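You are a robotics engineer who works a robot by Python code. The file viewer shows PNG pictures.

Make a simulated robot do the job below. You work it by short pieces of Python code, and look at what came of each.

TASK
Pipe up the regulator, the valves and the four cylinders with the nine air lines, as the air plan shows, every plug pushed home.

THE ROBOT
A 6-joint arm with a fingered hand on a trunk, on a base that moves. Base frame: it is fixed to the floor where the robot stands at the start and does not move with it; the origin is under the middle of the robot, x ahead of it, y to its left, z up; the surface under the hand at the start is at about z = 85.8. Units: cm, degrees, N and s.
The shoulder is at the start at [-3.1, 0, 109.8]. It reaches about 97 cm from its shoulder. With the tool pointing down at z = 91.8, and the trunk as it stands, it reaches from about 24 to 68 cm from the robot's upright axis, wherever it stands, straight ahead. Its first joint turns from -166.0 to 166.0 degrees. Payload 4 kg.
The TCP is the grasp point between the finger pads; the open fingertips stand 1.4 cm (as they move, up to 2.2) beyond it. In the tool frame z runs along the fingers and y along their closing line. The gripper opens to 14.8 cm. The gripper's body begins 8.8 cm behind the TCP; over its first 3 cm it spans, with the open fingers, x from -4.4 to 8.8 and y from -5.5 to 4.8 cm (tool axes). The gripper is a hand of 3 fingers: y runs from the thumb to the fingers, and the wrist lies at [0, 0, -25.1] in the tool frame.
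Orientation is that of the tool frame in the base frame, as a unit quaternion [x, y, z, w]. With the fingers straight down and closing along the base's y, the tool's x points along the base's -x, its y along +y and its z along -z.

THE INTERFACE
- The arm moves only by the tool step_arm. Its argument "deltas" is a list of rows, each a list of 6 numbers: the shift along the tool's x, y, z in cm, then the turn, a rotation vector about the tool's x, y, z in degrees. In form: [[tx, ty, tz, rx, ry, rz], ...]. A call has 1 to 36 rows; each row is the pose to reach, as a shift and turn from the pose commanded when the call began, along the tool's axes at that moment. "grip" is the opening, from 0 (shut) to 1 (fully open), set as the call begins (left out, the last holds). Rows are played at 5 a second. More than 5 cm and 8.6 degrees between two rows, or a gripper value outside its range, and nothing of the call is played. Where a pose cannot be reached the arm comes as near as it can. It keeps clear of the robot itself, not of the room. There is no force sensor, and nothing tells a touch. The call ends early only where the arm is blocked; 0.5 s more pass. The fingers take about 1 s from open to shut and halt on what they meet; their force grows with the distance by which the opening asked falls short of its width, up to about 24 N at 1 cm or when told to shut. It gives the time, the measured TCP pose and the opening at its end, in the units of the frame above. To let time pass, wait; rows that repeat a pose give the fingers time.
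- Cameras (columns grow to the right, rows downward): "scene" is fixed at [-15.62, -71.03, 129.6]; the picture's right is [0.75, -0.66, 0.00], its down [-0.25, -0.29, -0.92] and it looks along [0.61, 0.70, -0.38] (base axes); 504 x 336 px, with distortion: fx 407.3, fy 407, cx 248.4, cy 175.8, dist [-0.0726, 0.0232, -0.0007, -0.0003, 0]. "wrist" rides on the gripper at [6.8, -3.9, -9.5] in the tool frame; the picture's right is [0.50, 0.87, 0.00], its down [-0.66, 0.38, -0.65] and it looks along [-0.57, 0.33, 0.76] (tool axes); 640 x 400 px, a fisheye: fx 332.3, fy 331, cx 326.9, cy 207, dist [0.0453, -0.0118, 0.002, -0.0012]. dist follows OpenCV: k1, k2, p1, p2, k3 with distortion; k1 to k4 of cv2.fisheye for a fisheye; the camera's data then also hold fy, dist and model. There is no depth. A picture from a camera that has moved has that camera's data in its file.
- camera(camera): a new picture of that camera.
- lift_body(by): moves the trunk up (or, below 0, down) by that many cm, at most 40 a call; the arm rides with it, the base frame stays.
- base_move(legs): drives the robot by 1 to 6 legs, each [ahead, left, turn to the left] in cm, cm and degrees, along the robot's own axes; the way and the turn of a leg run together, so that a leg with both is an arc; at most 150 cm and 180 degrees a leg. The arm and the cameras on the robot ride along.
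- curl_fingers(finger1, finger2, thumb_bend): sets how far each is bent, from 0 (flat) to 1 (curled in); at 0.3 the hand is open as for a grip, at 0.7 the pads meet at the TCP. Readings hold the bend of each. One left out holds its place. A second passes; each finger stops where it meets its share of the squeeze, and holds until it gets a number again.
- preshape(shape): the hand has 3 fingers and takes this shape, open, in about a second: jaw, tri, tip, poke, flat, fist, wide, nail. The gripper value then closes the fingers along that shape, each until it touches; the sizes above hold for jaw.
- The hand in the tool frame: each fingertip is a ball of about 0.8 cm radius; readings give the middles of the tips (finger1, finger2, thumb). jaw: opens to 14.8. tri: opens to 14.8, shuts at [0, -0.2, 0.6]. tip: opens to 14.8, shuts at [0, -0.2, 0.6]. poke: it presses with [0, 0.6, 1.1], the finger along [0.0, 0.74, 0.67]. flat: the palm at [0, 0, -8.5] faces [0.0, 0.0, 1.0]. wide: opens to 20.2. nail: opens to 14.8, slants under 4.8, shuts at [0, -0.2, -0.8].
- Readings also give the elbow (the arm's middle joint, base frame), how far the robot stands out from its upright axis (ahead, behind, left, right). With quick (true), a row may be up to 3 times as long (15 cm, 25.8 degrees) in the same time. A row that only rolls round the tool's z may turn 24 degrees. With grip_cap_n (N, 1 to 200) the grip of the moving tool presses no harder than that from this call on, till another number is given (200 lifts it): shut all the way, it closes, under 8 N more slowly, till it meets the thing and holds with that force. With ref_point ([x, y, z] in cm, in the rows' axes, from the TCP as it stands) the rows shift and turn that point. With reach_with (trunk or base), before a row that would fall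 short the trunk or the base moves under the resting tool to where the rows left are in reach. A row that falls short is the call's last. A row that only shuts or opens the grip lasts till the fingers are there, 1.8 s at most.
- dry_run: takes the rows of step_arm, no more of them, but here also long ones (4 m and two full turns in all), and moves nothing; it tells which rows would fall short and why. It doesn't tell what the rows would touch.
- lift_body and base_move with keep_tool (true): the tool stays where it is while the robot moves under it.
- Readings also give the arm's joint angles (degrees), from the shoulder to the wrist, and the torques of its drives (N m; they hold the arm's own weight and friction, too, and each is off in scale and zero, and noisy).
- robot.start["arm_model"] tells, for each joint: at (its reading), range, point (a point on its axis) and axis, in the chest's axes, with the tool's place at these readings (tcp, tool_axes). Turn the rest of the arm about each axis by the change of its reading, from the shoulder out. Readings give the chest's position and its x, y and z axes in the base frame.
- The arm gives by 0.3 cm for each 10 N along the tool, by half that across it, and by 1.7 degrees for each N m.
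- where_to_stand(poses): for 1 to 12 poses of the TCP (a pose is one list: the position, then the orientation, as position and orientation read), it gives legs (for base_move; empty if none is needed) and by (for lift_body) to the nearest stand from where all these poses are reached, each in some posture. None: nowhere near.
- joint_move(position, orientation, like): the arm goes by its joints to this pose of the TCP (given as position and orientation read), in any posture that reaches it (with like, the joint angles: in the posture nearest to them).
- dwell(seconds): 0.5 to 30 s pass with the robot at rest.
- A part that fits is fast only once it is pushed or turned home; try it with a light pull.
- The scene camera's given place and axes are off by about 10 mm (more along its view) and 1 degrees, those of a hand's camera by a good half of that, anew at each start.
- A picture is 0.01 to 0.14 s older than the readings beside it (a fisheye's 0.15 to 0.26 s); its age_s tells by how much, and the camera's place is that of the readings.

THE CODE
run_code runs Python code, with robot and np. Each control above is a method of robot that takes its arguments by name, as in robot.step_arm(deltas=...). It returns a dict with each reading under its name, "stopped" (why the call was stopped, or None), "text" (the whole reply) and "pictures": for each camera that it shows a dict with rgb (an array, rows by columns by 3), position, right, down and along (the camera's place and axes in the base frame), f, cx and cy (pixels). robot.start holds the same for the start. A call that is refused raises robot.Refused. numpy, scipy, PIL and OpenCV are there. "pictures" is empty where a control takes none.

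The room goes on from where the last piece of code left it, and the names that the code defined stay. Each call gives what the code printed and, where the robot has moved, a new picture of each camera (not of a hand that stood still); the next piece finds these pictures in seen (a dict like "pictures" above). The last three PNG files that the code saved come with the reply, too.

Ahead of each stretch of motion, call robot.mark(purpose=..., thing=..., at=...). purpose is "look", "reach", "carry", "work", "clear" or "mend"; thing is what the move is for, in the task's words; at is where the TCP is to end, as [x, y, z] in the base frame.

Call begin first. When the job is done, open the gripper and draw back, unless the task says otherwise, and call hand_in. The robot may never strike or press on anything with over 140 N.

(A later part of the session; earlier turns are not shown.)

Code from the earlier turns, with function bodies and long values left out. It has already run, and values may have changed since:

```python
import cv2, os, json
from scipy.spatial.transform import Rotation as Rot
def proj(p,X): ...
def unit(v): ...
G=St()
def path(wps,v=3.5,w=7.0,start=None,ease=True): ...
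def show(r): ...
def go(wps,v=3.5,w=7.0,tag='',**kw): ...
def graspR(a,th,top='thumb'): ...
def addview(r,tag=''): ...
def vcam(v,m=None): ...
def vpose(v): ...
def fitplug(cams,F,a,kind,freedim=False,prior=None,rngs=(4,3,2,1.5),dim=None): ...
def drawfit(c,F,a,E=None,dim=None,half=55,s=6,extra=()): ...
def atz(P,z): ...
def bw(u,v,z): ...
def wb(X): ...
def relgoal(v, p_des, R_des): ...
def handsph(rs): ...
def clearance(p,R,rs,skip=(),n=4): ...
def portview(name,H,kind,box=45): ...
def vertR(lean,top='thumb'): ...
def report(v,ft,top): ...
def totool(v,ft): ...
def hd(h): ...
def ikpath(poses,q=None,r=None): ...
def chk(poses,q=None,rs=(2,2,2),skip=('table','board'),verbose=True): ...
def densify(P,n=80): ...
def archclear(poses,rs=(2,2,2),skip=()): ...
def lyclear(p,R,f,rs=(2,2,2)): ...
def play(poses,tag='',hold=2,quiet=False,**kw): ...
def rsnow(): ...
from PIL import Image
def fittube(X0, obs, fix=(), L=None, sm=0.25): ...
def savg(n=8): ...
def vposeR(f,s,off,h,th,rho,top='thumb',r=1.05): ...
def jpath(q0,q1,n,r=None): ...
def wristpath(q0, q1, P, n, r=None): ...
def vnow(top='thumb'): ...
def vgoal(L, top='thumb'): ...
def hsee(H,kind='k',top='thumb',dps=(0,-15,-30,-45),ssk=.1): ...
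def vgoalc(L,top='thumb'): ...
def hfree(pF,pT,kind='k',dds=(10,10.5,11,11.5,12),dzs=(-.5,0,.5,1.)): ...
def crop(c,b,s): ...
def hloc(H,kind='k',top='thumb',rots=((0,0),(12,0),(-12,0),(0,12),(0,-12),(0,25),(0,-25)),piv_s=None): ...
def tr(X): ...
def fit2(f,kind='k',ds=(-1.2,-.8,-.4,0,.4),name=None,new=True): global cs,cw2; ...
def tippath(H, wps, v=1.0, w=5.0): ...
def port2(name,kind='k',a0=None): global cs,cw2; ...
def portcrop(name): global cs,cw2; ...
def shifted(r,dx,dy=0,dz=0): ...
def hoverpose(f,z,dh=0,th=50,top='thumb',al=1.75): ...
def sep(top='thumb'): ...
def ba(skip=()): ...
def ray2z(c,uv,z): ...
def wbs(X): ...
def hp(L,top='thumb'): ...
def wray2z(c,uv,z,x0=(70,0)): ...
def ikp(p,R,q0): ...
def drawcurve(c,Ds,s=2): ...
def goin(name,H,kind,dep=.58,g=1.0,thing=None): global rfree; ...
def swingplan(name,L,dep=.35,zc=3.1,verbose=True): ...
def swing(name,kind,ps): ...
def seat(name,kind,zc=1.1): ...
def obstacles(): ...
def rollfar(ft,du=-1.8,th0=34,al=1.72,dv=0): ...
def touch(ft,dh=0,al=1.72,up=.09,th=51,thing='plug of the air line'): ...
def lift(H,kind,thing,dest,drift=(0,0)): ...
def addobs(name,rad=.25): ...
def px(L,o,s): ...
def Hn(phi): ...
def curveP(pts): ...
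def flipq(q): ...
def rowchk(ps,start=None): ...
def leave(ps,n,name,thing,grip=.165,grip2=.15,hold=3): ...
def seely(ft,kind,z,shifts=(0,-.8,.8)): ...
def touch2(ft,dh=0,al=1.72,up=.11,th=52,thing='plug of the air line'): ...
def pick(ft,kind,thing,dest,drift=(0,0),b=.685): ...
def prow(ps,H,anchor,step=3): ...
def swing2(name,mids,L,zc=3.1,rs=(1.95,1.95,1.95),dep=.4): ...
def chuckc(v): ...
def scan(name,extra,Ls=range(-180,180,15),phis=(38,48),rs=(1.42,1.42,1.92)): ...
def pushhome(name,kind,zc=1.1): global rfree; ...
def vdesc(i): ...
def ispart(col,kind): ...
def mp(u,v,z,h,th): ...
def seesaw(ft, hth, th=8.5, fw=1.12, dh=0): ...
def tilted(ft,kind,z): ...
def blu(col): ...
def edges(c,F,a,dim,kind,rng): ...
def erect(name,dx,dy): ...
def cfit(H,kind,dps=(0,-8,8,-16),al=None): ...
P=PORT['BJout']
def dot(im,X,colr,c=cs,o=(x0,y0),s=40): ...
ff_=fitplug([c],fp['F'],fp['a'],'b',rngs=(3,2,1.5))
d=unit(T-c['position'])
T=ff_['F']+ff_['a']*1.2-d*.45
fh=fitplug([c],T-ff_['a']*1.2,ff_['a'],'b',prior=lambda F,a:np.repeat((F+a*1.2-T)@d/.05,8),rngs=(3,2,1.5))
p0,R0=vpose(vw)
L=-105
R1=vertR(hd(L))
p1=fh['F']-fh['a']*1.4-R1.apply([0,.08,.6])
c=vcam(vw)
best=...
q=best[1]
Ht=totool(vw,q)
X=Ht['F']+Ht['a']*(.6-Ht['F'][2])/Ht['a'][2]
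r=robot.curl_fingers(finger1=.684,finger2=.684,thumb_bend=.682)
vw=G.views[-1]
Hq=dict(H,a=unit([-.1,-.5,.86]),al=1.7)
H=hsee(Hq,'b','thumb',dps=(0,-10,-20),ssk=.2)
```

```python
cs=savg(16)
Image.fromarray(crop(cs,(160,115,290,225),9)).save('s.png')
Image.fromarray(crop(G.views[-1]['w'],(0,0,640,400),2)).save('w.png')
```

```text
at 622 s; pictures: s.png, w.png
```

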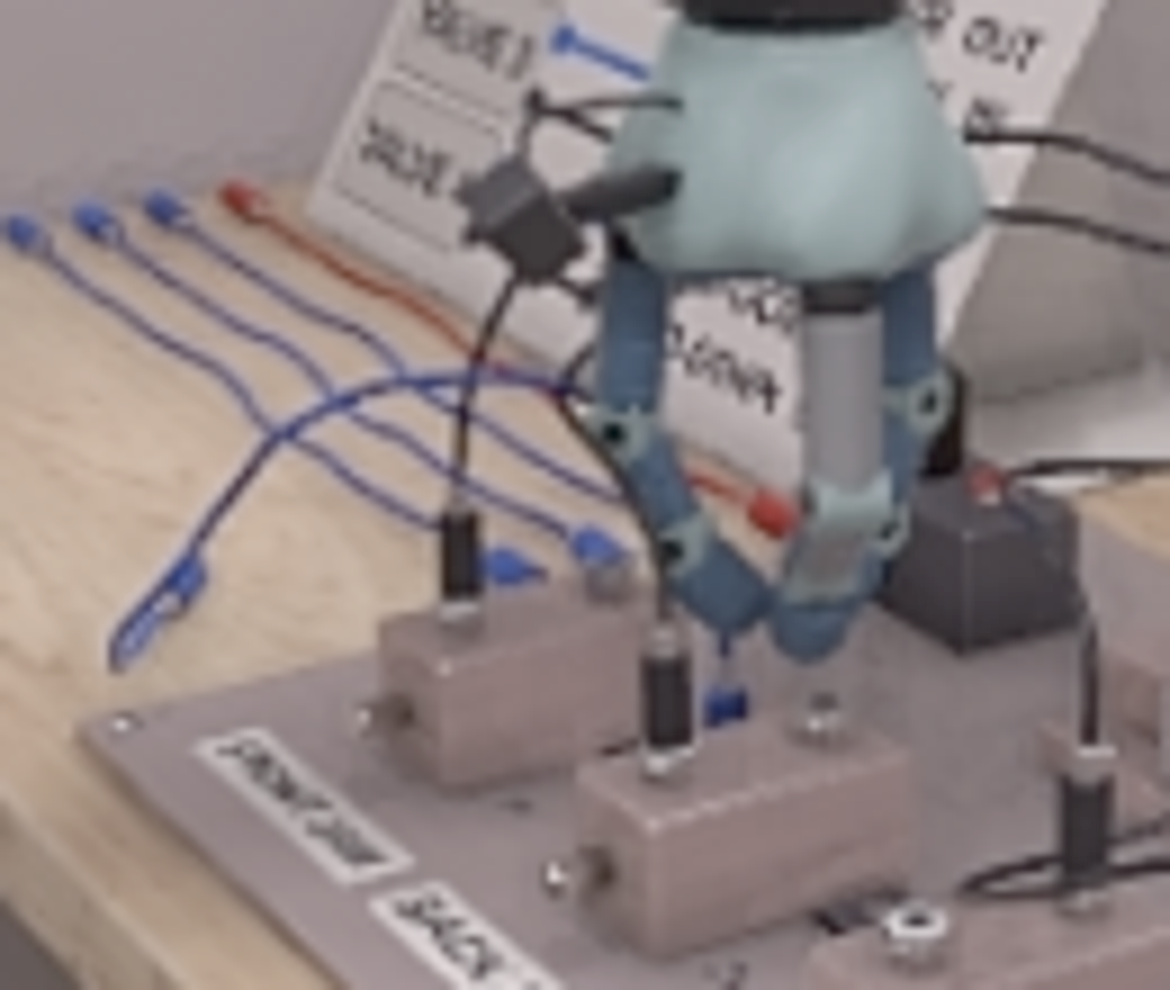

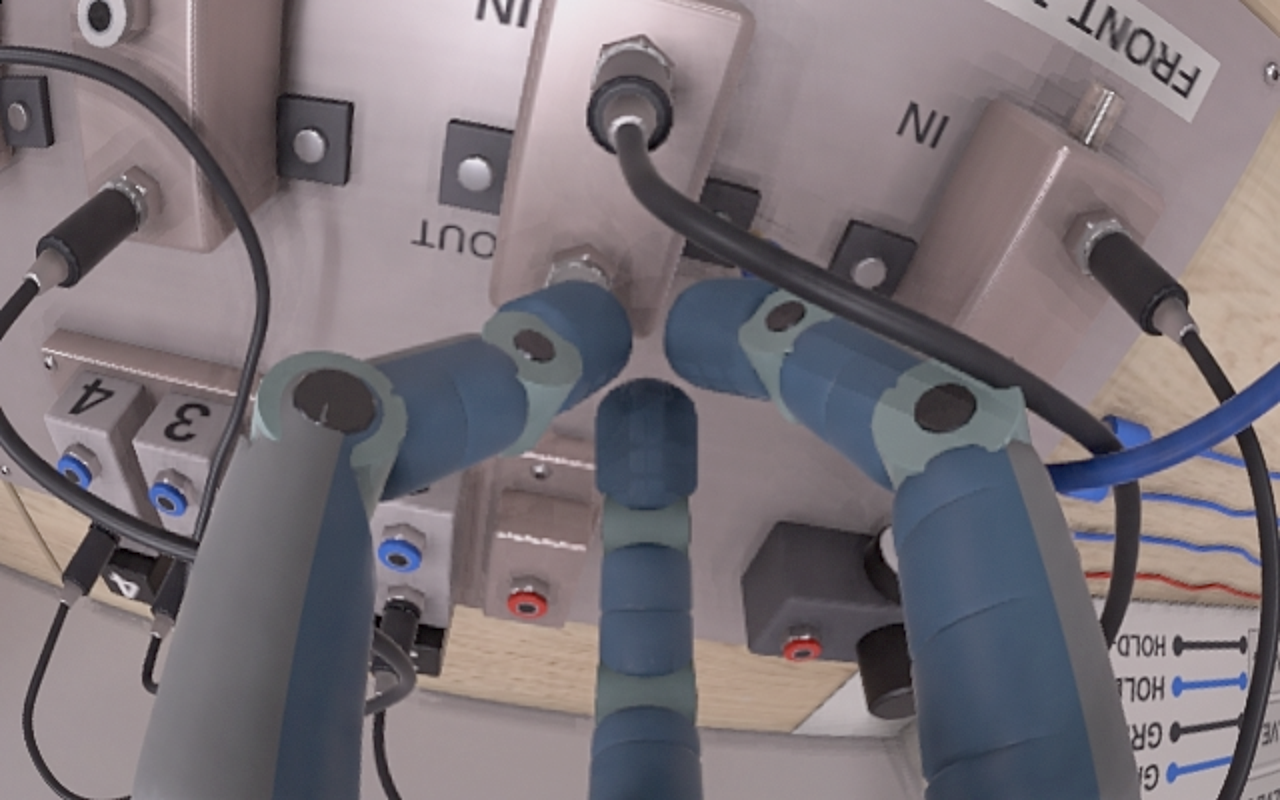

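```python
Image.fromarray(np.hstack([crop(G.views[-1]['w'],(350,95,410,155),12),crop(cs,(230,175,254,199),30)])).save('a.png')
c=vcam(G.views[-1]); q=px([(726,697)],(160,115),9)[0]
for z in (88.8,89.2,89.6,90): 
    X=ray2z(cs,q,z); print(z,wb(X),proj(c,X),proj(c,atz(X,z-2.3)),proj(c,atz(X,z-3.4)))
```

```text
88.8 [43.16  5.42 88.8 ] [401.3 162.5] [393.91 140.35] [390.82 131.28]
89.2 [42.7   4.65 89.2 ] [392.06 155.77] [385.24 133.43] [382.41 124.38]
89.6 [42.24  3.88 89.6 ] [381.85 148.41] [375.78 125.98] [373.28 116.97]
90 [41.78  3.11 90.  ] [370.55 140.35] [365.44 117.95] [363.37 109.03]
at 622 s; pictures: a.png
```

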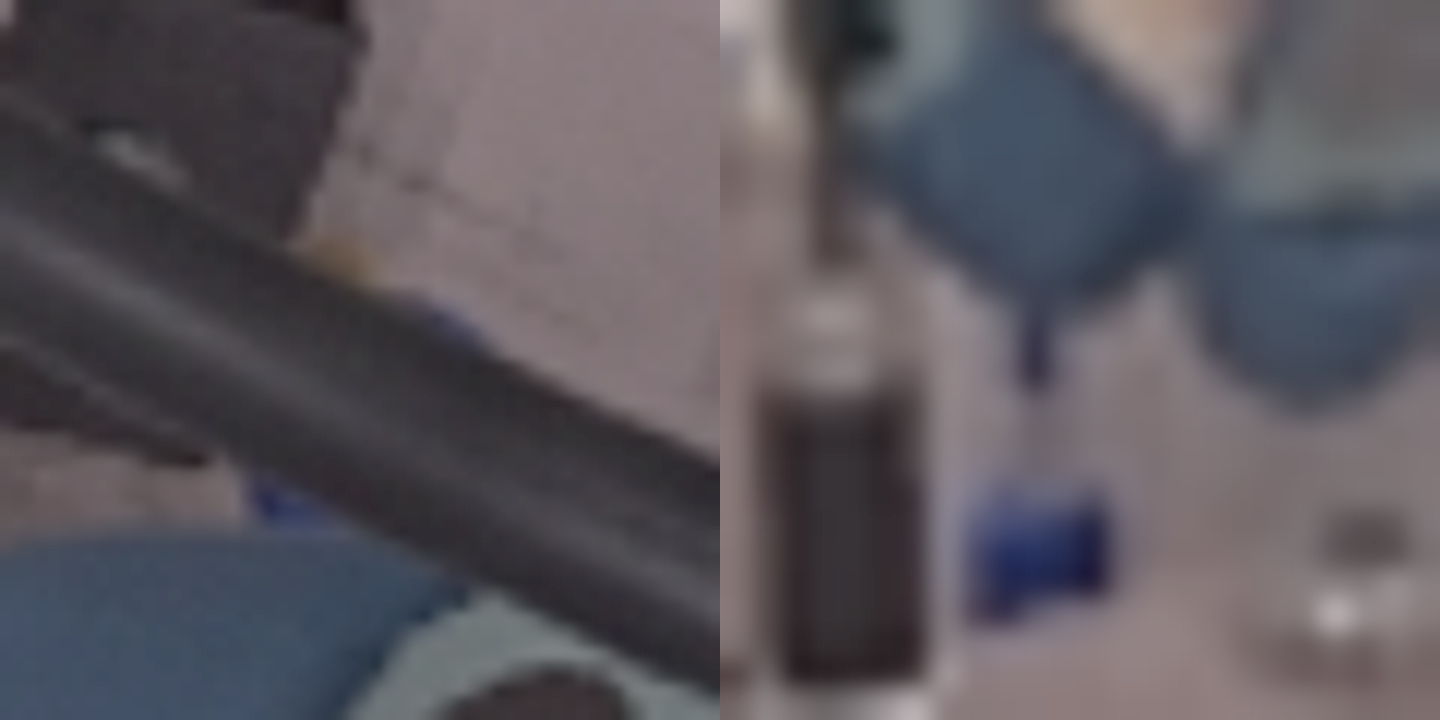

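```python
def tp(u,v,z,h,th,y=0):
    R=graspR(hd(h),th); return bw(u,v,z)-R.apply([0,y,.6]),R
print(wb(G.p+G.R.apply([0,0,.6])))
ps=[(G.p,G.R)]*2+path([tp(42.35,4.3,92.8,-112,-16)],v=.8,w=4); chk(ps,rs=(2.6,)*3)
robot.mark(purpose='mend',thing='tube of the first blue air line',at=ps[-1][0].tolist())
play(ps,tag='around',hold=2,grip=.23); cs=savg(12)
Image.fromarray(crop(cs,(190,125,280,215),11)).save('s.png')
Image.fromarray(crop(G.views[-1]['w'],(200,70,560,330),3)).save('w.png')
```

```text
[42.47  1.09 93.06]
rows 8 end q [ 12.  15.   0. 119.  30.  36. -95.] min margin [152.  99.  99.  28. 134.  73.  77.] min q6 36 max step 6 err 0.00 clear ((0.93, 'th.1', 'P_BJin'), 7)
t 624.4 pos [42.41, -2.86, 93.44] err [0.02 0.07 0.06] rot err [-0.07  0.2   0.3 ] gap 3.22 stopped None
  tips [[2.07, 1.24, 0.64], [-2.19, 1.23, 0.58], [-0.05, -2.56, 0.53]] bend [0.61, 0.61, 0.61] 
  q [12.3, 15.3, 0.0, 118.2, 29.3, 36.3, -94.4] tau [0.6, -15.19, 0.14, -5.72, 0.16, 0.07, 0.08]
at 625 s; pictures: scene, wrist, s.png, w.png
```

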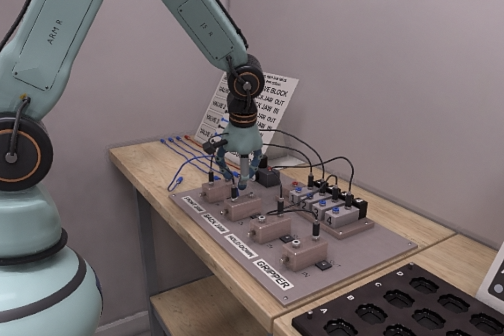

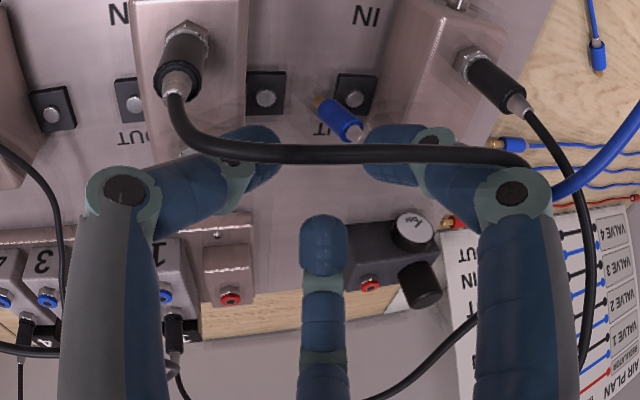

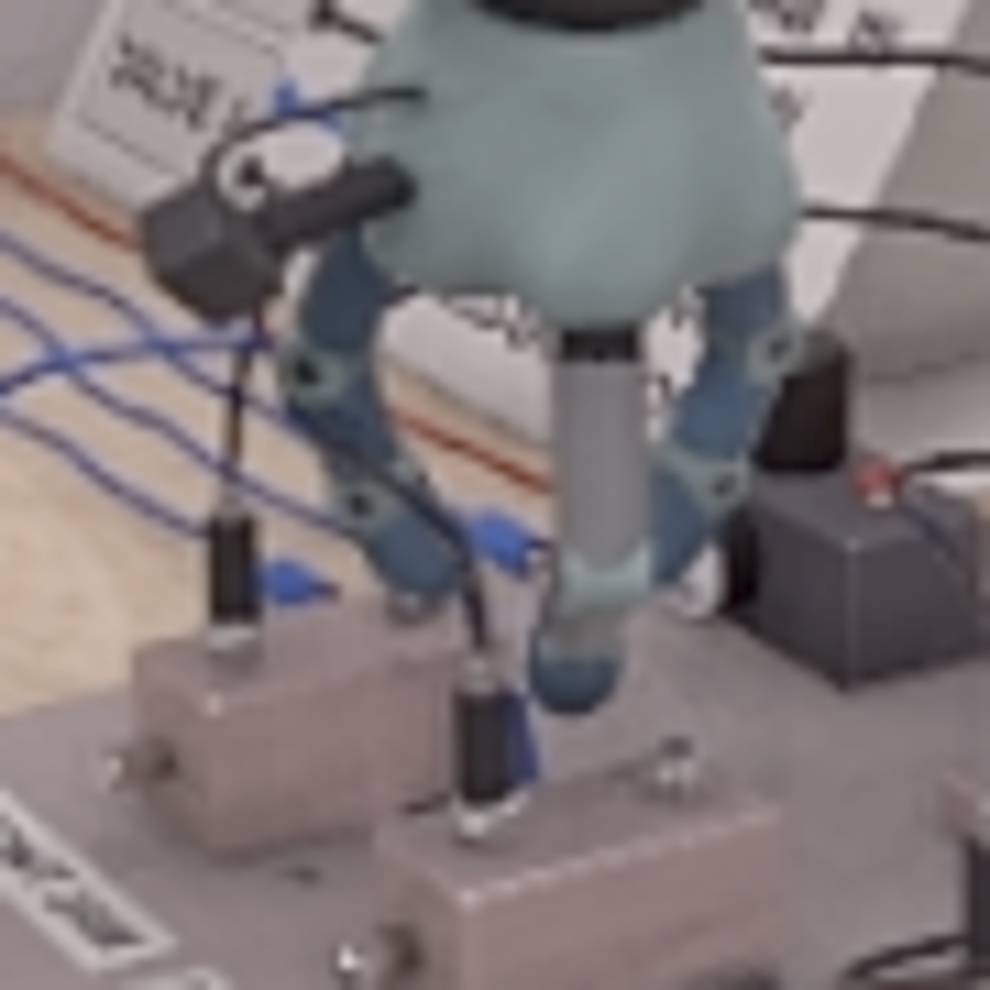

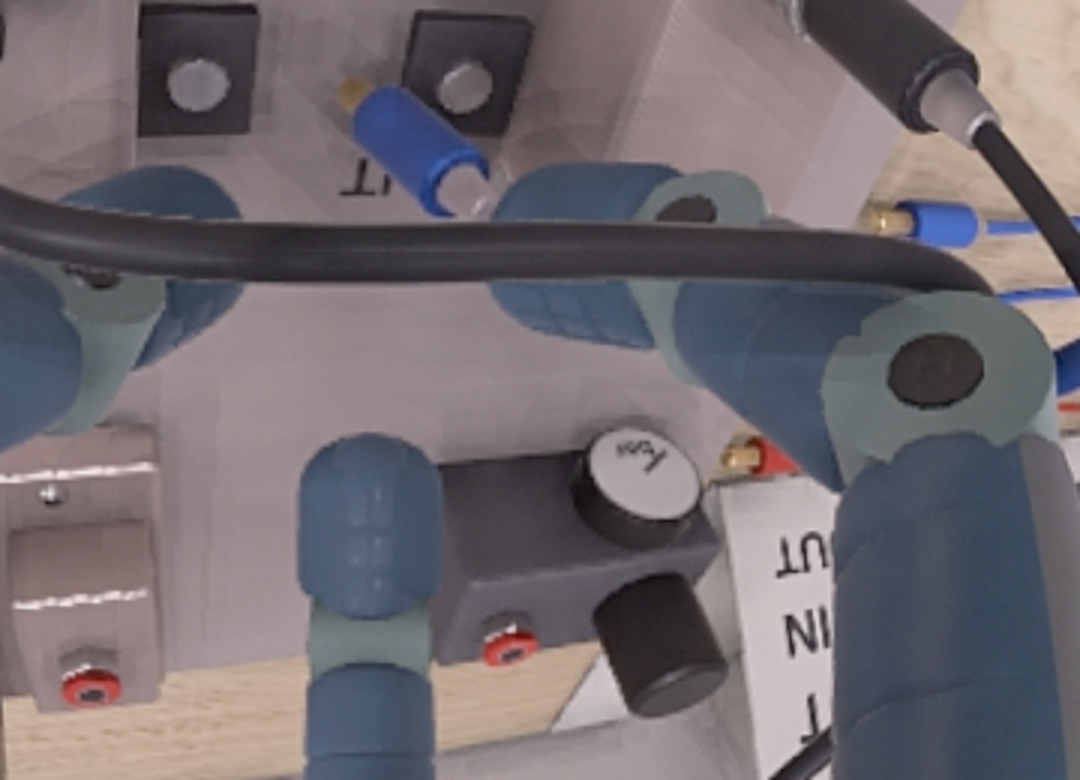

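```python
def freefit(F0,a0,kind,zt=None,sz=.1,cams=None):
    c=vcam(G.views[-1]); best=None
    for da in ([0,0,0],[.15,0,0],[-.15,0,0],[0,.15,0],[0,-.15,0]):
        for dl in ([0,0,0],[.2,0,0],[-.2,0,0],[0,.2,0],[0,-.2,0]):
            q=fitplug(cams or [c],F0+bw(*dl),unit(a0+bw(*da)),kind,prior=(lambda F,a:np.repeat(((F+a*1.2)[2]-zt)/sz,4)) if zt else None,rngs=(4,3,2,1.5)); sc=sum(q['n'])**1.3/(.5+q['rms'])
            if best is None or sc>best[0]: best=(sc,q)
    q=best[1]; print('tip',wb(q['F']+q['a']*1.2),'axis',wb(q['a']),q['n'],'%.2f'%q['rms'],report(G.views[-1],totool(G.views[-1],q),'thumb'))
    Image.fromarray(drawfit(c,q['F'],q['a'],q['E'][0],None,50,8)).save('a.png'); return q
c=vcam(G.views[-1]); T=ray2z(c,px([(350,92)],(200,70),3)[0],85.95); print(wb(T)); a0=unit(bw(0,-.4,-.9))
q=freefit(T-a0*1.2,a0,'b',85.95)
for s in (3.2,5,6.5,8): X=q['F']-q['a']*s; print(s,wb(X),proj(cs,X),vpose(G.views[-1])[1].inv().apply(X-vpose(G.views[-1])[0]))
S,N=handsph(rsnow()); p,R=vpose(G.views[-1]); print([(N[j],wb(p+R.apply(S[j,:3])).round(1)) for j in (0,4,9,14)])
```

```text
[42.65  5.68 85.95]
tip [42.68  5.75 85.91] axis [ 0.1  -0.23 -0.97] [46] 0.24 phi 26.1 skew -10.3 | along -5.72 up 1.53 side 1.51 n [46] rms 0.24
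3.2 [42.24  6.76 90.17] [234.07 185.68] [1.   1.4  3.76]
5 [42.06  7.17 91.92] [232.51 178.64] [1.32 2.18 2.17]
6.5 [41.92  7.51 93.37] [231.19 172.73] [1.59 2.83 0.84]
8 [41.77  7.85 94.82] [229.88 166.78] [ 1.86  3.48 -0.49]
[('f1.0', array([ 39.2,   4.5, 102.8])), ('f1.0', array([38.6,  7.2, 98. ])), ('f1.1', array([39.7,  7. , 94.8])), ('f1.2', array([40.8,  6.2, 93.2]))]
at 625 s; pictures: a.png
```

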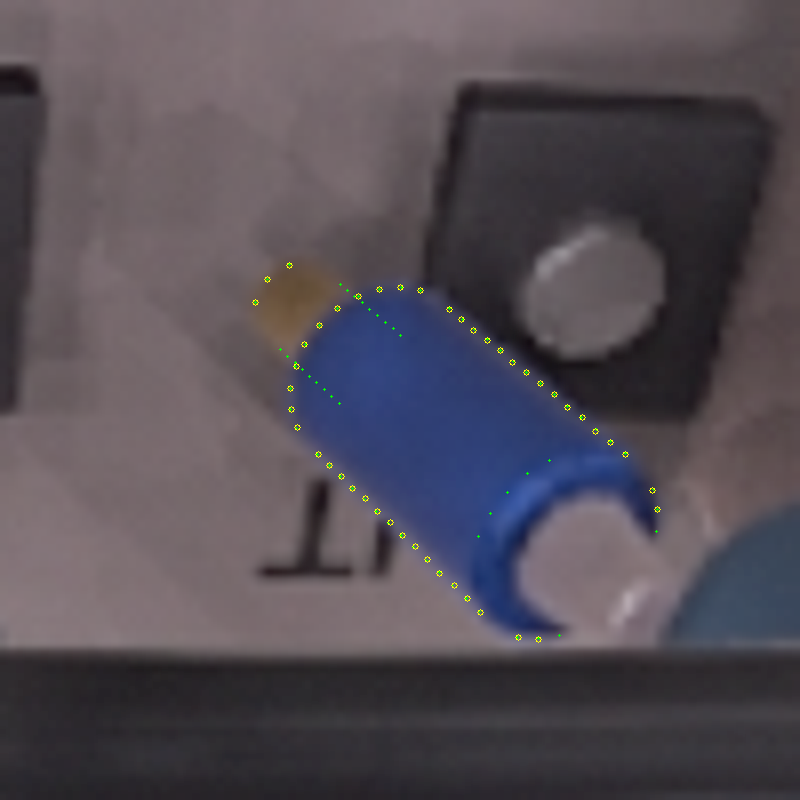

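```python
Xt=densify(np.array([q['F']+q['a']*1.2,q['F']-q['a']*1.1,q['F']-q['a']*3.2,bw(41.95,7.4,92.7),bw(41.5,8.1,95.2),bw(40,8.9,97.7),bw(38,9.6,98.6),bw(36.3,12,98.2)]),100)
def tubeclear(p,R,X,rs):
    S,N=handsph(rs); d=np.linalg.norm((p+R.apply(S[:,:3]))[:,None]-X[None],axis=2).min(1)-S[:,3]-.2; j=d.argmin(); return round(float(d[j]),2),N[j]
C=wb(q['F']-q['a']*3.9); print(C)
for Lq in (-90,-75,-60,-45):
    for th in (-20,-30,-40):
        p,R=tp(*C,Lq,th,y=-.15); ps=path([(p,R)],v=.8,w=5); Q=ikpath(ps)
        S,N=handsph((2.3,)*3)
        print(Lq,th,clearance(p,R,(2.3,)*3,n=2),'tube',min(tubeclear(a,b,Xt,(2.3,)*3) for a,b in ps[2:]),tubeclear(p,R,Xt,(2.3,)*3),'f1mid',wb(p+R.apply(S[4,:3])).round(1),np.round(Q[-1,3:7]))
```

```text
[42.17  6.91 90.85]
-90 -20 [(0.76, 'th.1', 'BJ'), (0.88, 'f1.1', 'P_FJin')] tube (0.45, 'f1.2') (0.75, 'th.2') f1mid [37.7  7.9 96.1] [ 114.   34.   42. -118.]
-90 -30 [(0.1, 'th.1', 'c_BJout'), (0.19, 'th.1', 'BJ')] tube (0.4, 'f1.2') (0.52, 'th.2') f1mid [37.7  7.  96.2] [ 114.   46.   48. -132.]
-90 -40 [(-0.83, 'th.0', 'c_BJout'), (-0.44, 'th.1', 'BJ')] tube (0.25, 'th.2') (0.25, 'th.2') f1mid [37.7  6.  96.2] [ 113.   54.   56. -143.]
-75 -20 [(0.76, 'f2.2', 'FJ'), (0.86, 'th.1', 'BJ')] tube (0.58, 'f1.2') (0.73, 'th.2') f1mid [37.6  6.7 96.1] [ 110.   29.   48. -127.]
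-75 -30 [(0.29, 'th.1', 'BJ'), (0.32, 'th.1', 'c_BJout')] tube (0.49, 'th.2') (0.49, 'th.2') f1mid [37.8  5.8 96.2] [ 108.   38.   56. -138.]
-75 -40 [(-0.41, 'th.1', 'BJ'), (-0.38, 'th.0', 'c_BJout')] tube (0.21, 'th.2') (0.21, 'th.2') f1mid [38.1  4.9 96.2] [ 105.   44.   64. -145.]
-60 -20 [(0.53, 'f2.2', 'c_FJout'), (0.73, 'f2.2', 'FJ')] tube (0.7, 'f1.2') (0.73, 'th.2') f1mid [37.8  5.5 96.1] [ 105.   24.   53. -137.]
-60 -30 [(0.69, 'f2.2', 'c_FJout'), (0.72, 'th.1', 'BJ')] tube (0.49, 'th.2') (0.49, 'th.2') f1mid [38.3  4.7 96.2] [ 101.   30.   62. -144.]
-60 -40 [(0.27, 'th.1', 'BJ'), (0.89, 'f2.2', 'c_FJout')] tube (0.21, 'th.2') (0.21, 'th.2') f1mid [38.7  3.9 96.2] [  96.   35.   72. -149.]
-45 -20 [(0.3, 'f2.2', 'c_FJout'), (0.73, 'f2.2', 'FJ')] tube (0.65, 'f2.2') (0.75, 'th.2') f1mid [38.3  4.4 96.1] [ 101.   18.   58. -146.]
-45 -30 [(0.49, 'f2.2', 'c_FJout'), (0.93, 'f2.2', 'FJ')] tube (0.51, 'th.2') (0.51, 'th.2') f1mid [39.   3.8 96.2] [  95.   23.   68. -151.]
-45 -40 [(0.67, 'f2.2', 'c_FJout'), (1.12, 'f2.2', 'FJ')] tube (0.24, 'th.2') (0.24, 'th.2') f1mid [39.6  3.1 96.2] [  89.   27.   79. -153.]
at 625 s; pictures: none, as the robot has not moved
```

```python
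p,R=tp(C[0],C[1],C[2]+.1,-68,-25,y=-.15); ps=path([(p,R)],v=.7,w=5); chk(ps,rs=(2.3,)*3)
robot.mark(purpose='mend',thing='tube of the first blue air line',at=p.tolist())
play(ps,tag='around',hold=2,grip=.2); cs=savg(12)
Image.fromarray(crop(cs,(190,125,280,215),11)).save('s.png')
Image.fromarray(crop(G.views[-1]['w'],(200,70,560,330),3)).save('w.png')
q2=freefit(q['F'],q['a'],'b',85.95)
```

```text
rows 10 end q [  13.   26.    0.  106.   30.   55. -136.] min margin [151.  92.  99.  29. 131.  60.  36.] min q6 37 max step 6 err 0.01 clear ((0.63, 'th.1', 'c_BJout'), 4)
t 627.2 pos [42.59, -0.35, 91.57] err [-0.17 -0.05  0.01] rot err [ 0.09  0.2  -0.05] gap 2.99 stopped None
  tips [[1.98, 1.09, 0.64], [-1.97, 1.15, 0.59], [-0.06, -2.28, 0.58]] bend [0.62, 0.62, 0.62] 
  q [12.9, 25.9, 0.0, 105.8, 30.2, 55.2, -136.1] tau [0.22, -18.88, -0.04, -4.73, 0.2, 0.3, 0.05]
tip [42.86  5.53 85.95] axis [ 0.24 -0.21 -0.95] [2] 0.01 phi 42.1 skew -8.7 | along -4.84 up -1.00 side 0.68 n [2] rms 0.01
at 627 s; pictures: scene, wrist, s.png, w.png, a.png
```

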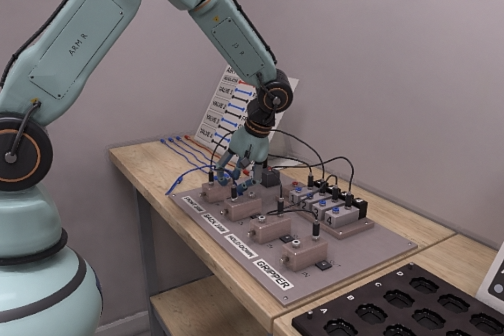

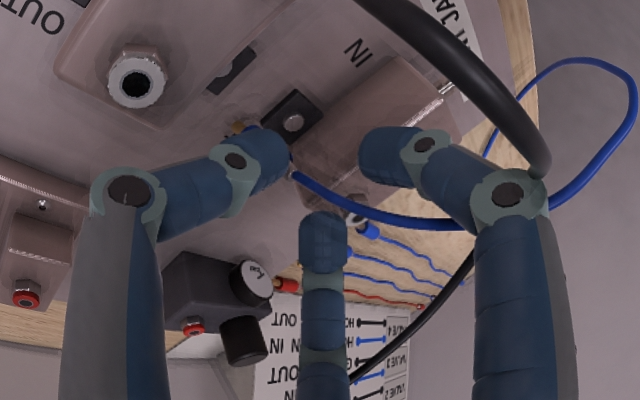

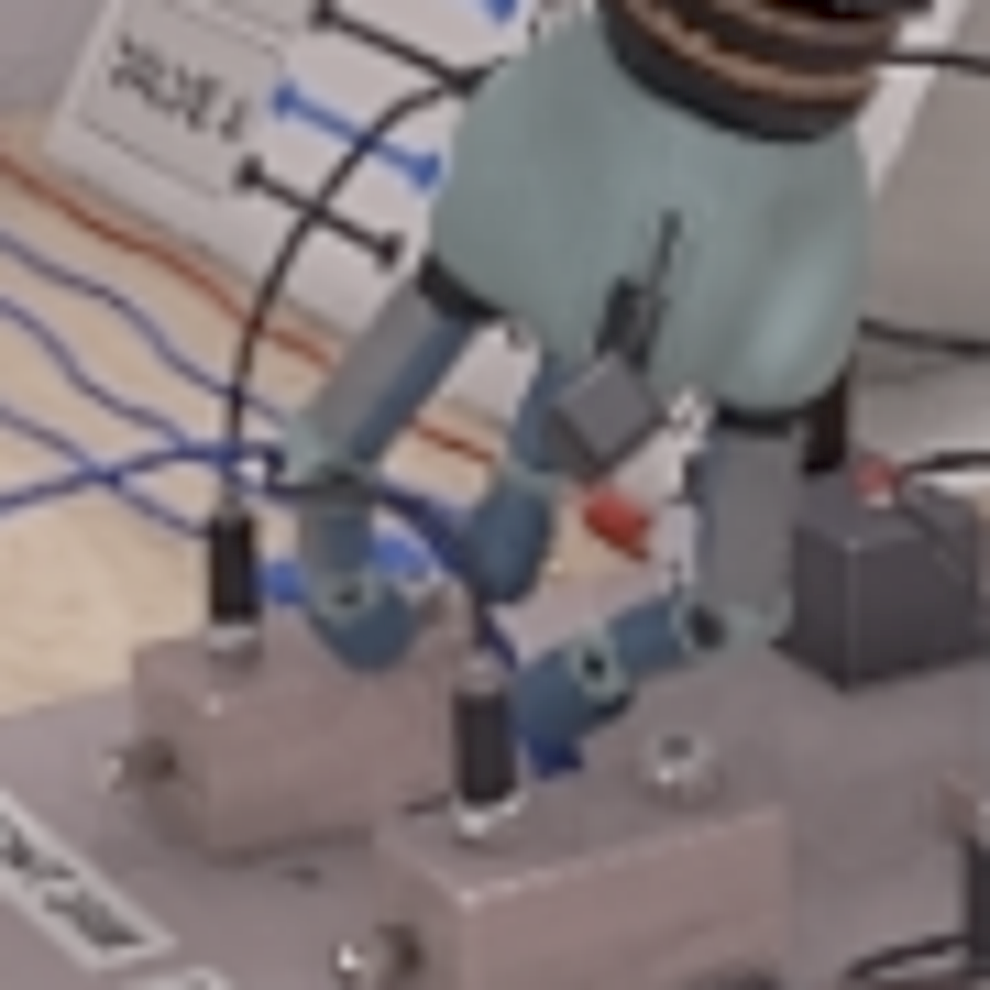

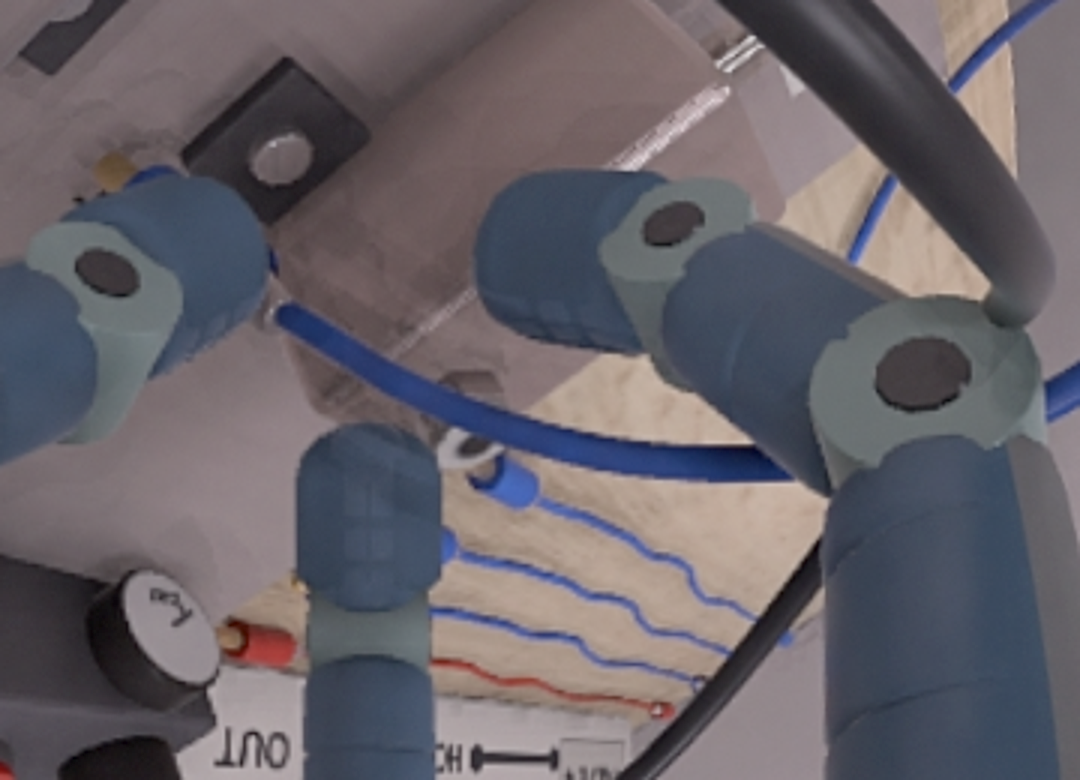

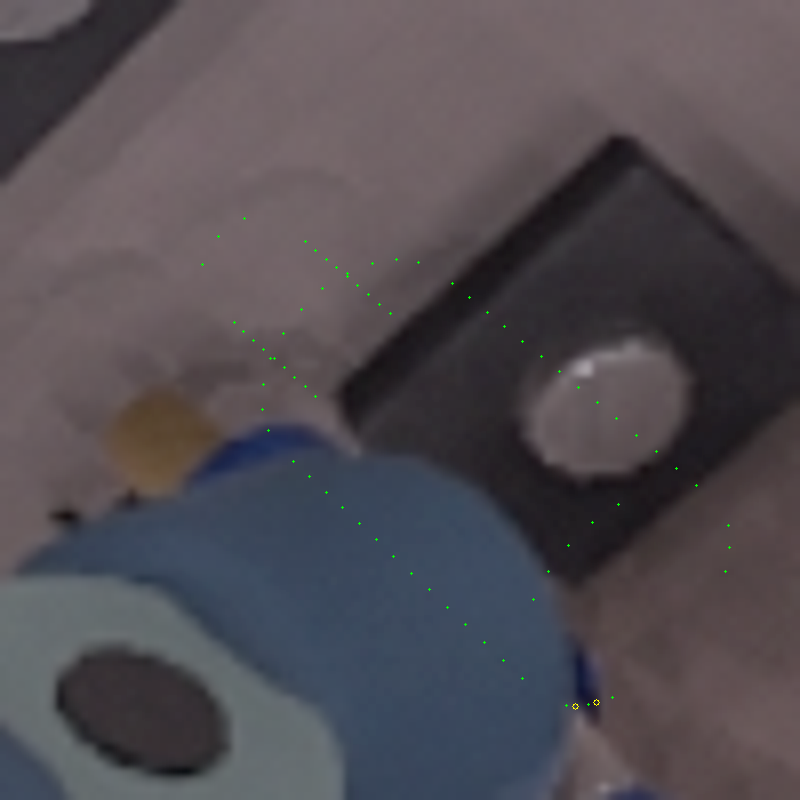

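```python
vw=G.views[-1]; c=vcam(vw); p,R=vpose(vw)
T=ray2z(c,px([(112,170)],(200,70),3)[0],85.95); print('tip',wb(T))
wp=px([(112,170),(280,313),(330,348),(400,385),(480,422),(560,447),(660,463),(770,464),(1060,400)],(200,70),3)
sp=px([(555,755),(508,660),(490,630),(465,570),(440,535),(410,510),(380,495),(270,455),(200,457)],(190,125),11)
X0=[T,T+bw(-.6,.5,2.1),T+bw(-1.2,1,4.2),T+bw(-2,1.4,6.2),T+bw(-3.2,1.8,8),T+bw(-5,2.2,9.3),T+bw(-7,3,10)]
D=fittube(X0,[(c,wp),(cs,sp)],fix=[(0,T)],sm=1.5)
s=np.r_[0,np.cumsum(np.linalg.norm(np.diff(D,axis=0),axis=1))]
for sq in (0,2,3.5,4.4,5,5.5,6,7,8,10): X=D[np.searchsorted(s,sq)]; print(sq,wb(X),np.round(R.inv().apply(X-p),2),np.round(proj(c,X)))
print(px([(280,313)],(200,70),3))
```

```text
tip [44.05  5.95 85.95]
rms 0.23 length 15.4
0 [44.05  5.94 85.95] [-1.49 -3.74  4.42] [237. 126.]
2 [43.52  6.12 87.88] [-1.05 -2.6   2.83] [257. 147.]
3.5 [43.    6.22 89.33] [-0.59 -1.73  1.64] [277. 163.]
4.4 [42.67  6.25 90.12] [-0.3  -1.26  0.99] [289. 172.]
5 [42.43  6.25 90.69] [-0.08 -0.93  0.52] [299. 178.]
5.5 [42.2   6.25 91.18] [ 0.14 -0.65  0.11] [308. 184.]
6 [42.    6.24 91.6 ] [ 0.33 -0.41 -0.24] [317. 189.]
7 [41.54  6.19 92.49] [ 0.78  0.08 -0.99] [336. 200.]
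8 [41.02  6.13 93.35] [ 1.29  0.57 -1.71] [360. 210.]
10 [39.73  5.98 94.88] [ 2.55  1.53 -2.95] [419. 224.]
[[292.83 173.83]]
at 627 s; pictures: none, as the robot has not moved
```

```python
r=robot.curl_fingers(finger1=.695,finger2=.695,thumb_bend=.665); G.r=r; show(r); addview(r,'ring')
r=robot.curl_fingers(thumb_bend=.687); G.r=r; show(r); addview(r,'ring')
cs=savg(12)
Image.fromarray(crop(cs,(205,150,270,215),15)).save('s.png')
Image.fromarray(crop(G.views[-1]['w'],(200,70,560,330),3)).save('w.png')
```

```text
t 628.1 pos [42.58, -0.33, 91.57] err [-0.18 -0.03  0.01] rot err [0.09 0.18 0.06] gap 0.8 stopped None
  tips [[0.84, 0.54, 0.62], [-0.89, 0.47, 0.54], [0.02, -1.58, 0.58]] bend [0.69, 0.69, 0.65] 
  q [12.8, 25.9, 0.0, 105.9, 30.2, 55.2, -136.1] tau [0.75, -18.95, 0.14, -5.11, 0.17, 0.19, 0.07]
t 629.0 pos [42.59, -0.34, 91.57] err [-0.17 -0.04  0.01] rot err [0.09 0.18 0.06] gap 0.38 stopped None
  tips [[0.84, 0.54, 0.62], [-0.89, 0.47, 0.54], [0.01, -1.13, 0.54]] bend [0.69, 0.69, 0.68] 
  q [12.8, 25.9, 0.0, 105.9, 30.2, 55.2, -136.1] tau [0.81, -18.75, -0.11, -5.38, 0.22, 0.25, 0.02]
at 629 s; pictures: scene, wrist, s.png, w.png
```

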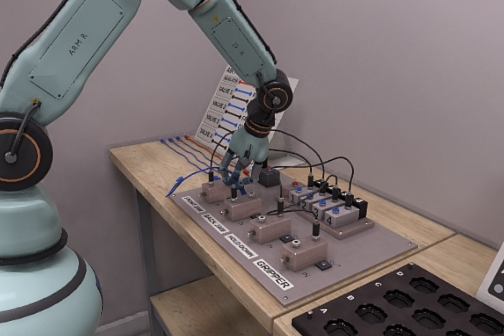

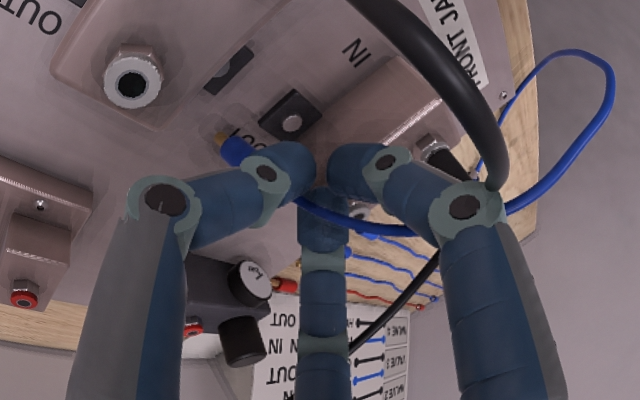

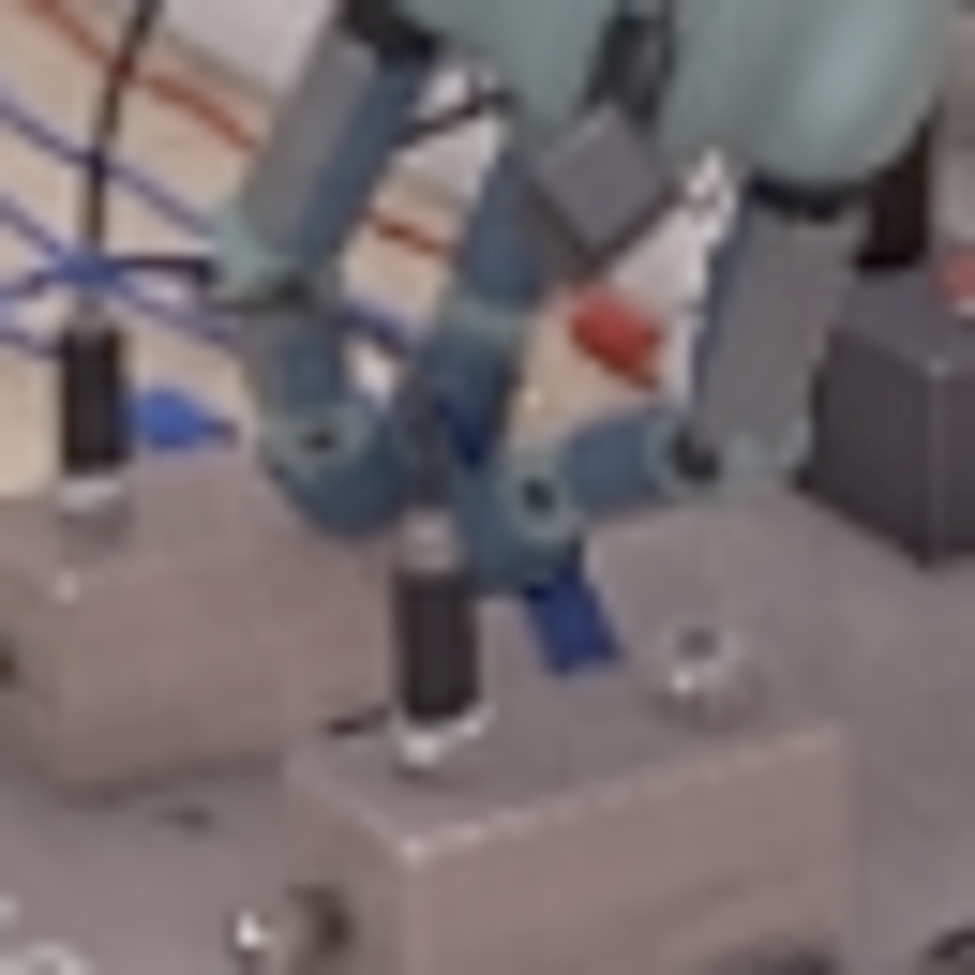

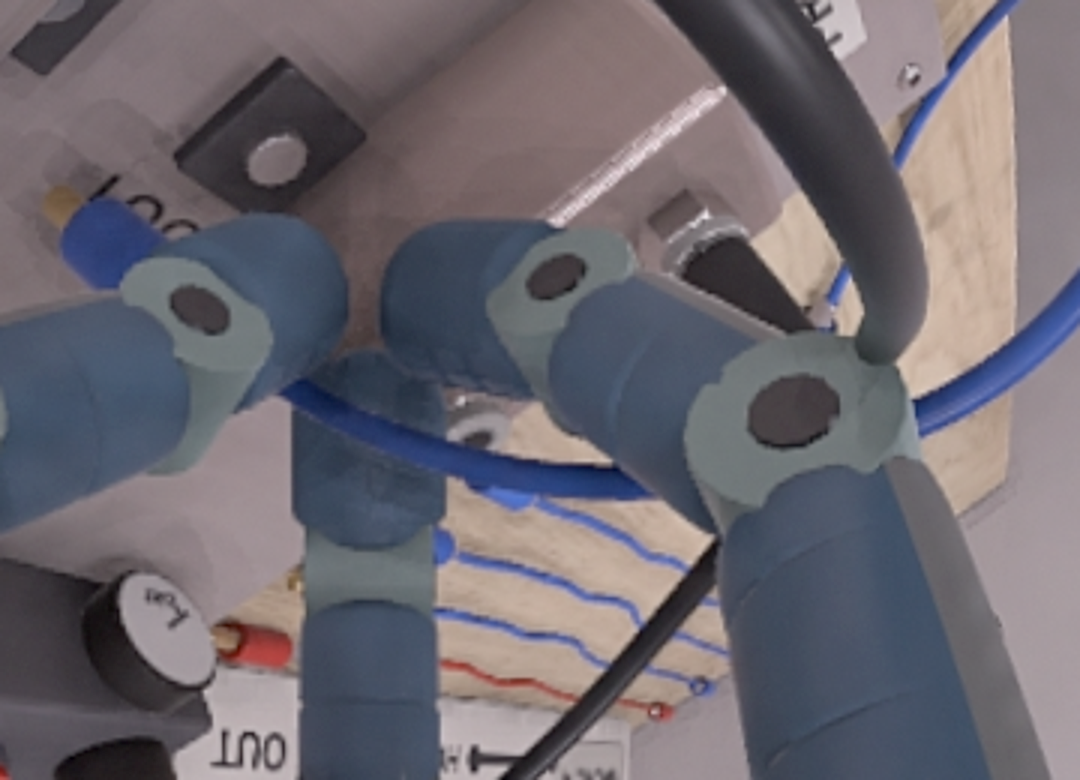

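```python
vw=G.views[-1]; c=vcam(vw); p,R=vpose(vw)
T=ray2z(c,px([(57,203)],(200,70),3)[0],85.95); print('tip',wb(T))
wp=px([(57,203),(108,248),(290,390),(350,422),(420,452),(500,474),(580,482),(650,480),(930,410)],(200,70),3)
sp=px([(590,660),(555,590),(465,430),(400,335),(350,315),(200,265),(90,268)],(205,150),15)
X0=[T,T+bw(-.9,.3,2.0),T+bw(-1.8,.5,4.0),T+bw(-3,.6,5.8),T+bw(-4.4,.8,7.4),T+bw(-6.2,1,8.7),T+bw(-8.2,1.6,9.6)]
D=fittube(X0,[(c,wp),(cs,sp)],fix=[(0,T)],sm=1.5)
s=np.r_[0,np.cumsum(np.linalg.norm(np.diff(D,axis=0),axis=1))]
for sq in (0,2,3.5,4.4,5,5.5,6,7,8,10): X=D[np.searchsorted(s,sq)]; print(sq,wb(X),np.round(R.inv().apply(X-p),2),np.round(proj(c,X)))
im=crop(cs,(205,150,270,215),15)
for q_ in (proj(cs,D[::4])+.5-[205,150])*15: cv2.circle(im,(int(q_[0]),int(q_[1])),2,(0,255,0),-1)
Image.fromarray(im).save('s.png')
```

```text
tip [45.02  5.67 85.95]
rms 0.26 length 15.4
0 [45.02  5.66 85.95] [-2.28 -4.31  4.15] [218. 137.]
2 [44.31  5.73 87.83] [-1.64 -3.22  2.59] [237. 154.]
3.5 [43.76  5.79 89.28] [-1.14 -2.37  1.39] [255. 170.]
4.4 [43.44  5.82 90.07] [-0.85 -1.9   0.74] [267. 179.]
5 [43.2   5.84 90.63] [-0.63 -1.56  0.28] [276. 186.]
5.5 [42.97  5.85 91.12] [-0.42 -1.27 -0.13] [285. 192.]
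6 [42.76  5.86 91.54] [-0.23 -1.02 -0.47] [293. 197.]
7 [42.27  5.85 92.42] [ 0.23 -0.48 -1.19] [312. 209.]
8 [41.72  5.81 93.27] [ 0.76  0.02 -1.88] [335. 219.]
10 [40.43  5.63 94.7 ] [ 2.03  0.92 -3.04] [390. 230.]
at 629 s; pictures: s.png
```

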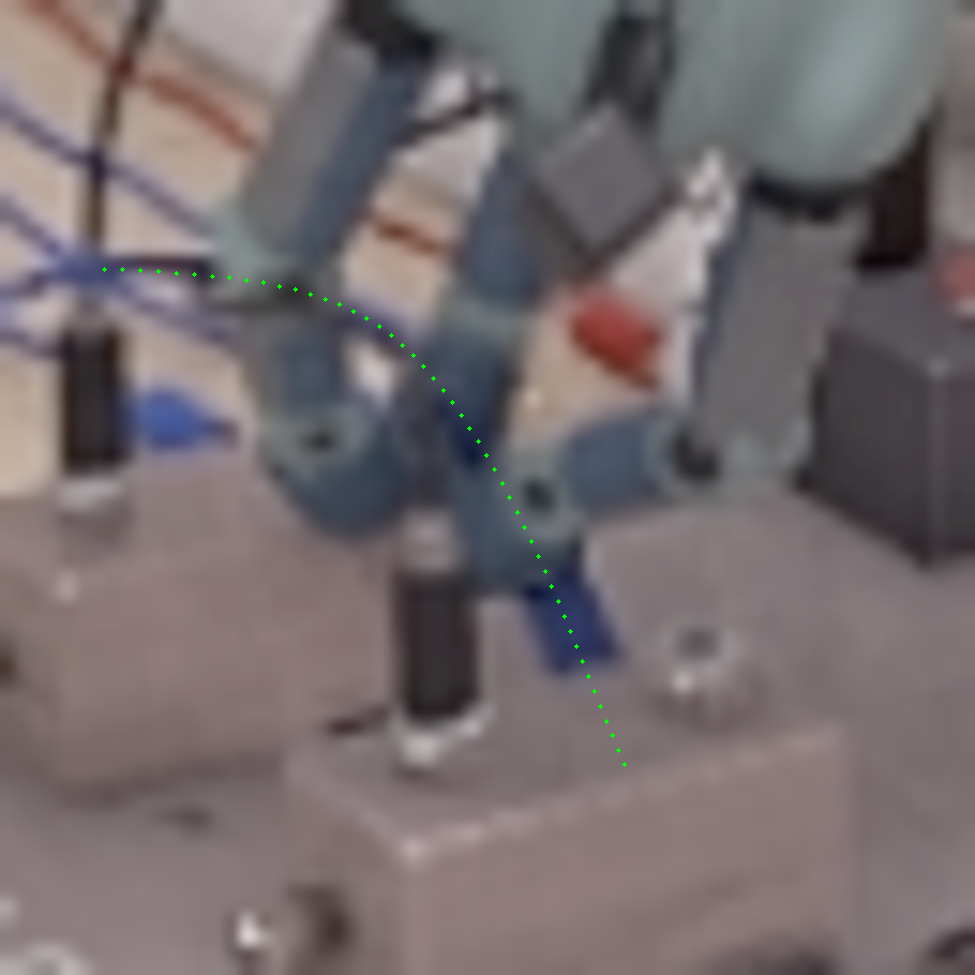

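```python
Xc=D[np.searchsorted(s,5.0)]; dt=unit(D[np.searchsorted(s,5.8)]-D[np.searchsorted(s,4.2)])
def alignR(R,d,dt_tool):
    a=R.apply(unit(dt_tool)); ax=np.cross(a,d); return Rot.from_rotvec(unit(ax)*np.arcsin(np.linalg.norm(ax)))*R
for Lq in (-68,-55,-45):
  for ph in (25,35):
    R1=alignR(graspR(hd(Lq),-18),dt,[.08,np.sin(np.radians(ph)),-np.cos(np.radians(ph))]); p1=Xc-R1.apply([.05,-.35,.6]); ps=path([(p1,R1)],v=.6,w=5); Q=ikpath(ps); S,N=handsph((1.4,1.4,2.3))
    print(Lq,ph,'z',wb(R1.apply([0,0,1.])),min(clearance(a,b,(1.4,1.4,2.4),n=1)[0] for a,b in ps),'f1mid',wb(p1+R1.apply(S[4,:3])).round(1),np.round(Q[-1,3:7]))
print(wb(p+R.apply(S[4,:3])))
```

```text
-68 25 z [ 0.16  0.33 -0.93] (0.64, 'th.1', 'BJ') f1mid [38.   5.  94.2] [ 121.   45.   32. -158.]
-68 35 z [ 0.06  0.47 -0.88] (0.5, 'th.1', 'BJ') f1mid [38.4  4.1 94.4] [ 116.   47.   44. -165.]
-55 25 z [ 0.1   0.27 -0.96] (0.76, 'th.1', 'BJ') f1mid [38.3  4.4 94.4] [ 118.   33.   34. -156.]
-55 35 z [-0.03  0.39 -0.92] (0.74, 'th.1', 'BJ') f1mid [38.8  3.6 94.6] [ 111.   35.   46. -162.]
-45 25 z [ 0.05  0.22 -0.97] (0.79, 'th.1', 'BJ') f1mid [38.6  3.9 94.5] [ 115.   24.   36. -156.]
-45 35 z [-0.09  0.32 -0.94] (0.77, 'th.1', 'BJ') f1mid [39.2  3.2 94.8] [ 108.   27.   48. -162.]
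[38.51  5.73 95.97]
at 629 s; pictures: none, as the robot has not moved
```

```python
r=robot.curl_fingers(thumb_bend=.605); G.r=r; show(r)
R1=alignR(graspR(hd(-50),-18),dt,[.08,np.sin(np.radians(28)),-np.cos(np.radians(28))]); p1=Xc-R1.apply([.05,-.35,.6])
robot.mark(purpose='mend',thing='tube of the first blue air line',at=p1.tolist())
go([relgoal(vw,p1,R1)],v=.6,w=5,tag='ring',hold=2); cs=savg(12)
Image.fromarray(crop(cs,(205,150,270,215),15)).save('s.png')
Image.fromarray(crop(G.views[-1]['w'],(200,70,560,330),3)).save('w.png')
```

```text
t 629.9 pos [42.59, -0.34, 91.57] err [-0.17 -0.04  0.01] rot err [0.09 0.18 0.06] gap 1.76 stopped None
  tips [[0.84, 0.54, 0.62], [-0.89, 0.47, 0.54], [0.0, -2.57, 0.63]] bend [0.69, 0.69, 0.6] 
  q [12.8, 25.9, 0.0, 105.9, 30.2, 55.2, -136.1] tau [0.83, -18.62, -0.19, -5.25, 0.19, 0.19, 0.04]
t 631.8 pos [43.52, -1.28, 91.12] err [ 0.07  0.   -0.17] rot err [ 0.07  0.2  -0.09] gap 1.76 stopped None
  tips [[0.84, 0.54, 0.62], [-0.89, 0.47, 0.54], [0.0, -2.57, 0.63]] bend [0.69, 0.69, 0.6] 
  q [10.7, 20.5, 0.0, 114.1, 29.8, 38.8, -158.3] tau [0.71, -17.51, -0.18, -5.23, 0.07, 0.01, 0.04]
at 632 s; pictures: scene, wrist, s.png, w.png
```

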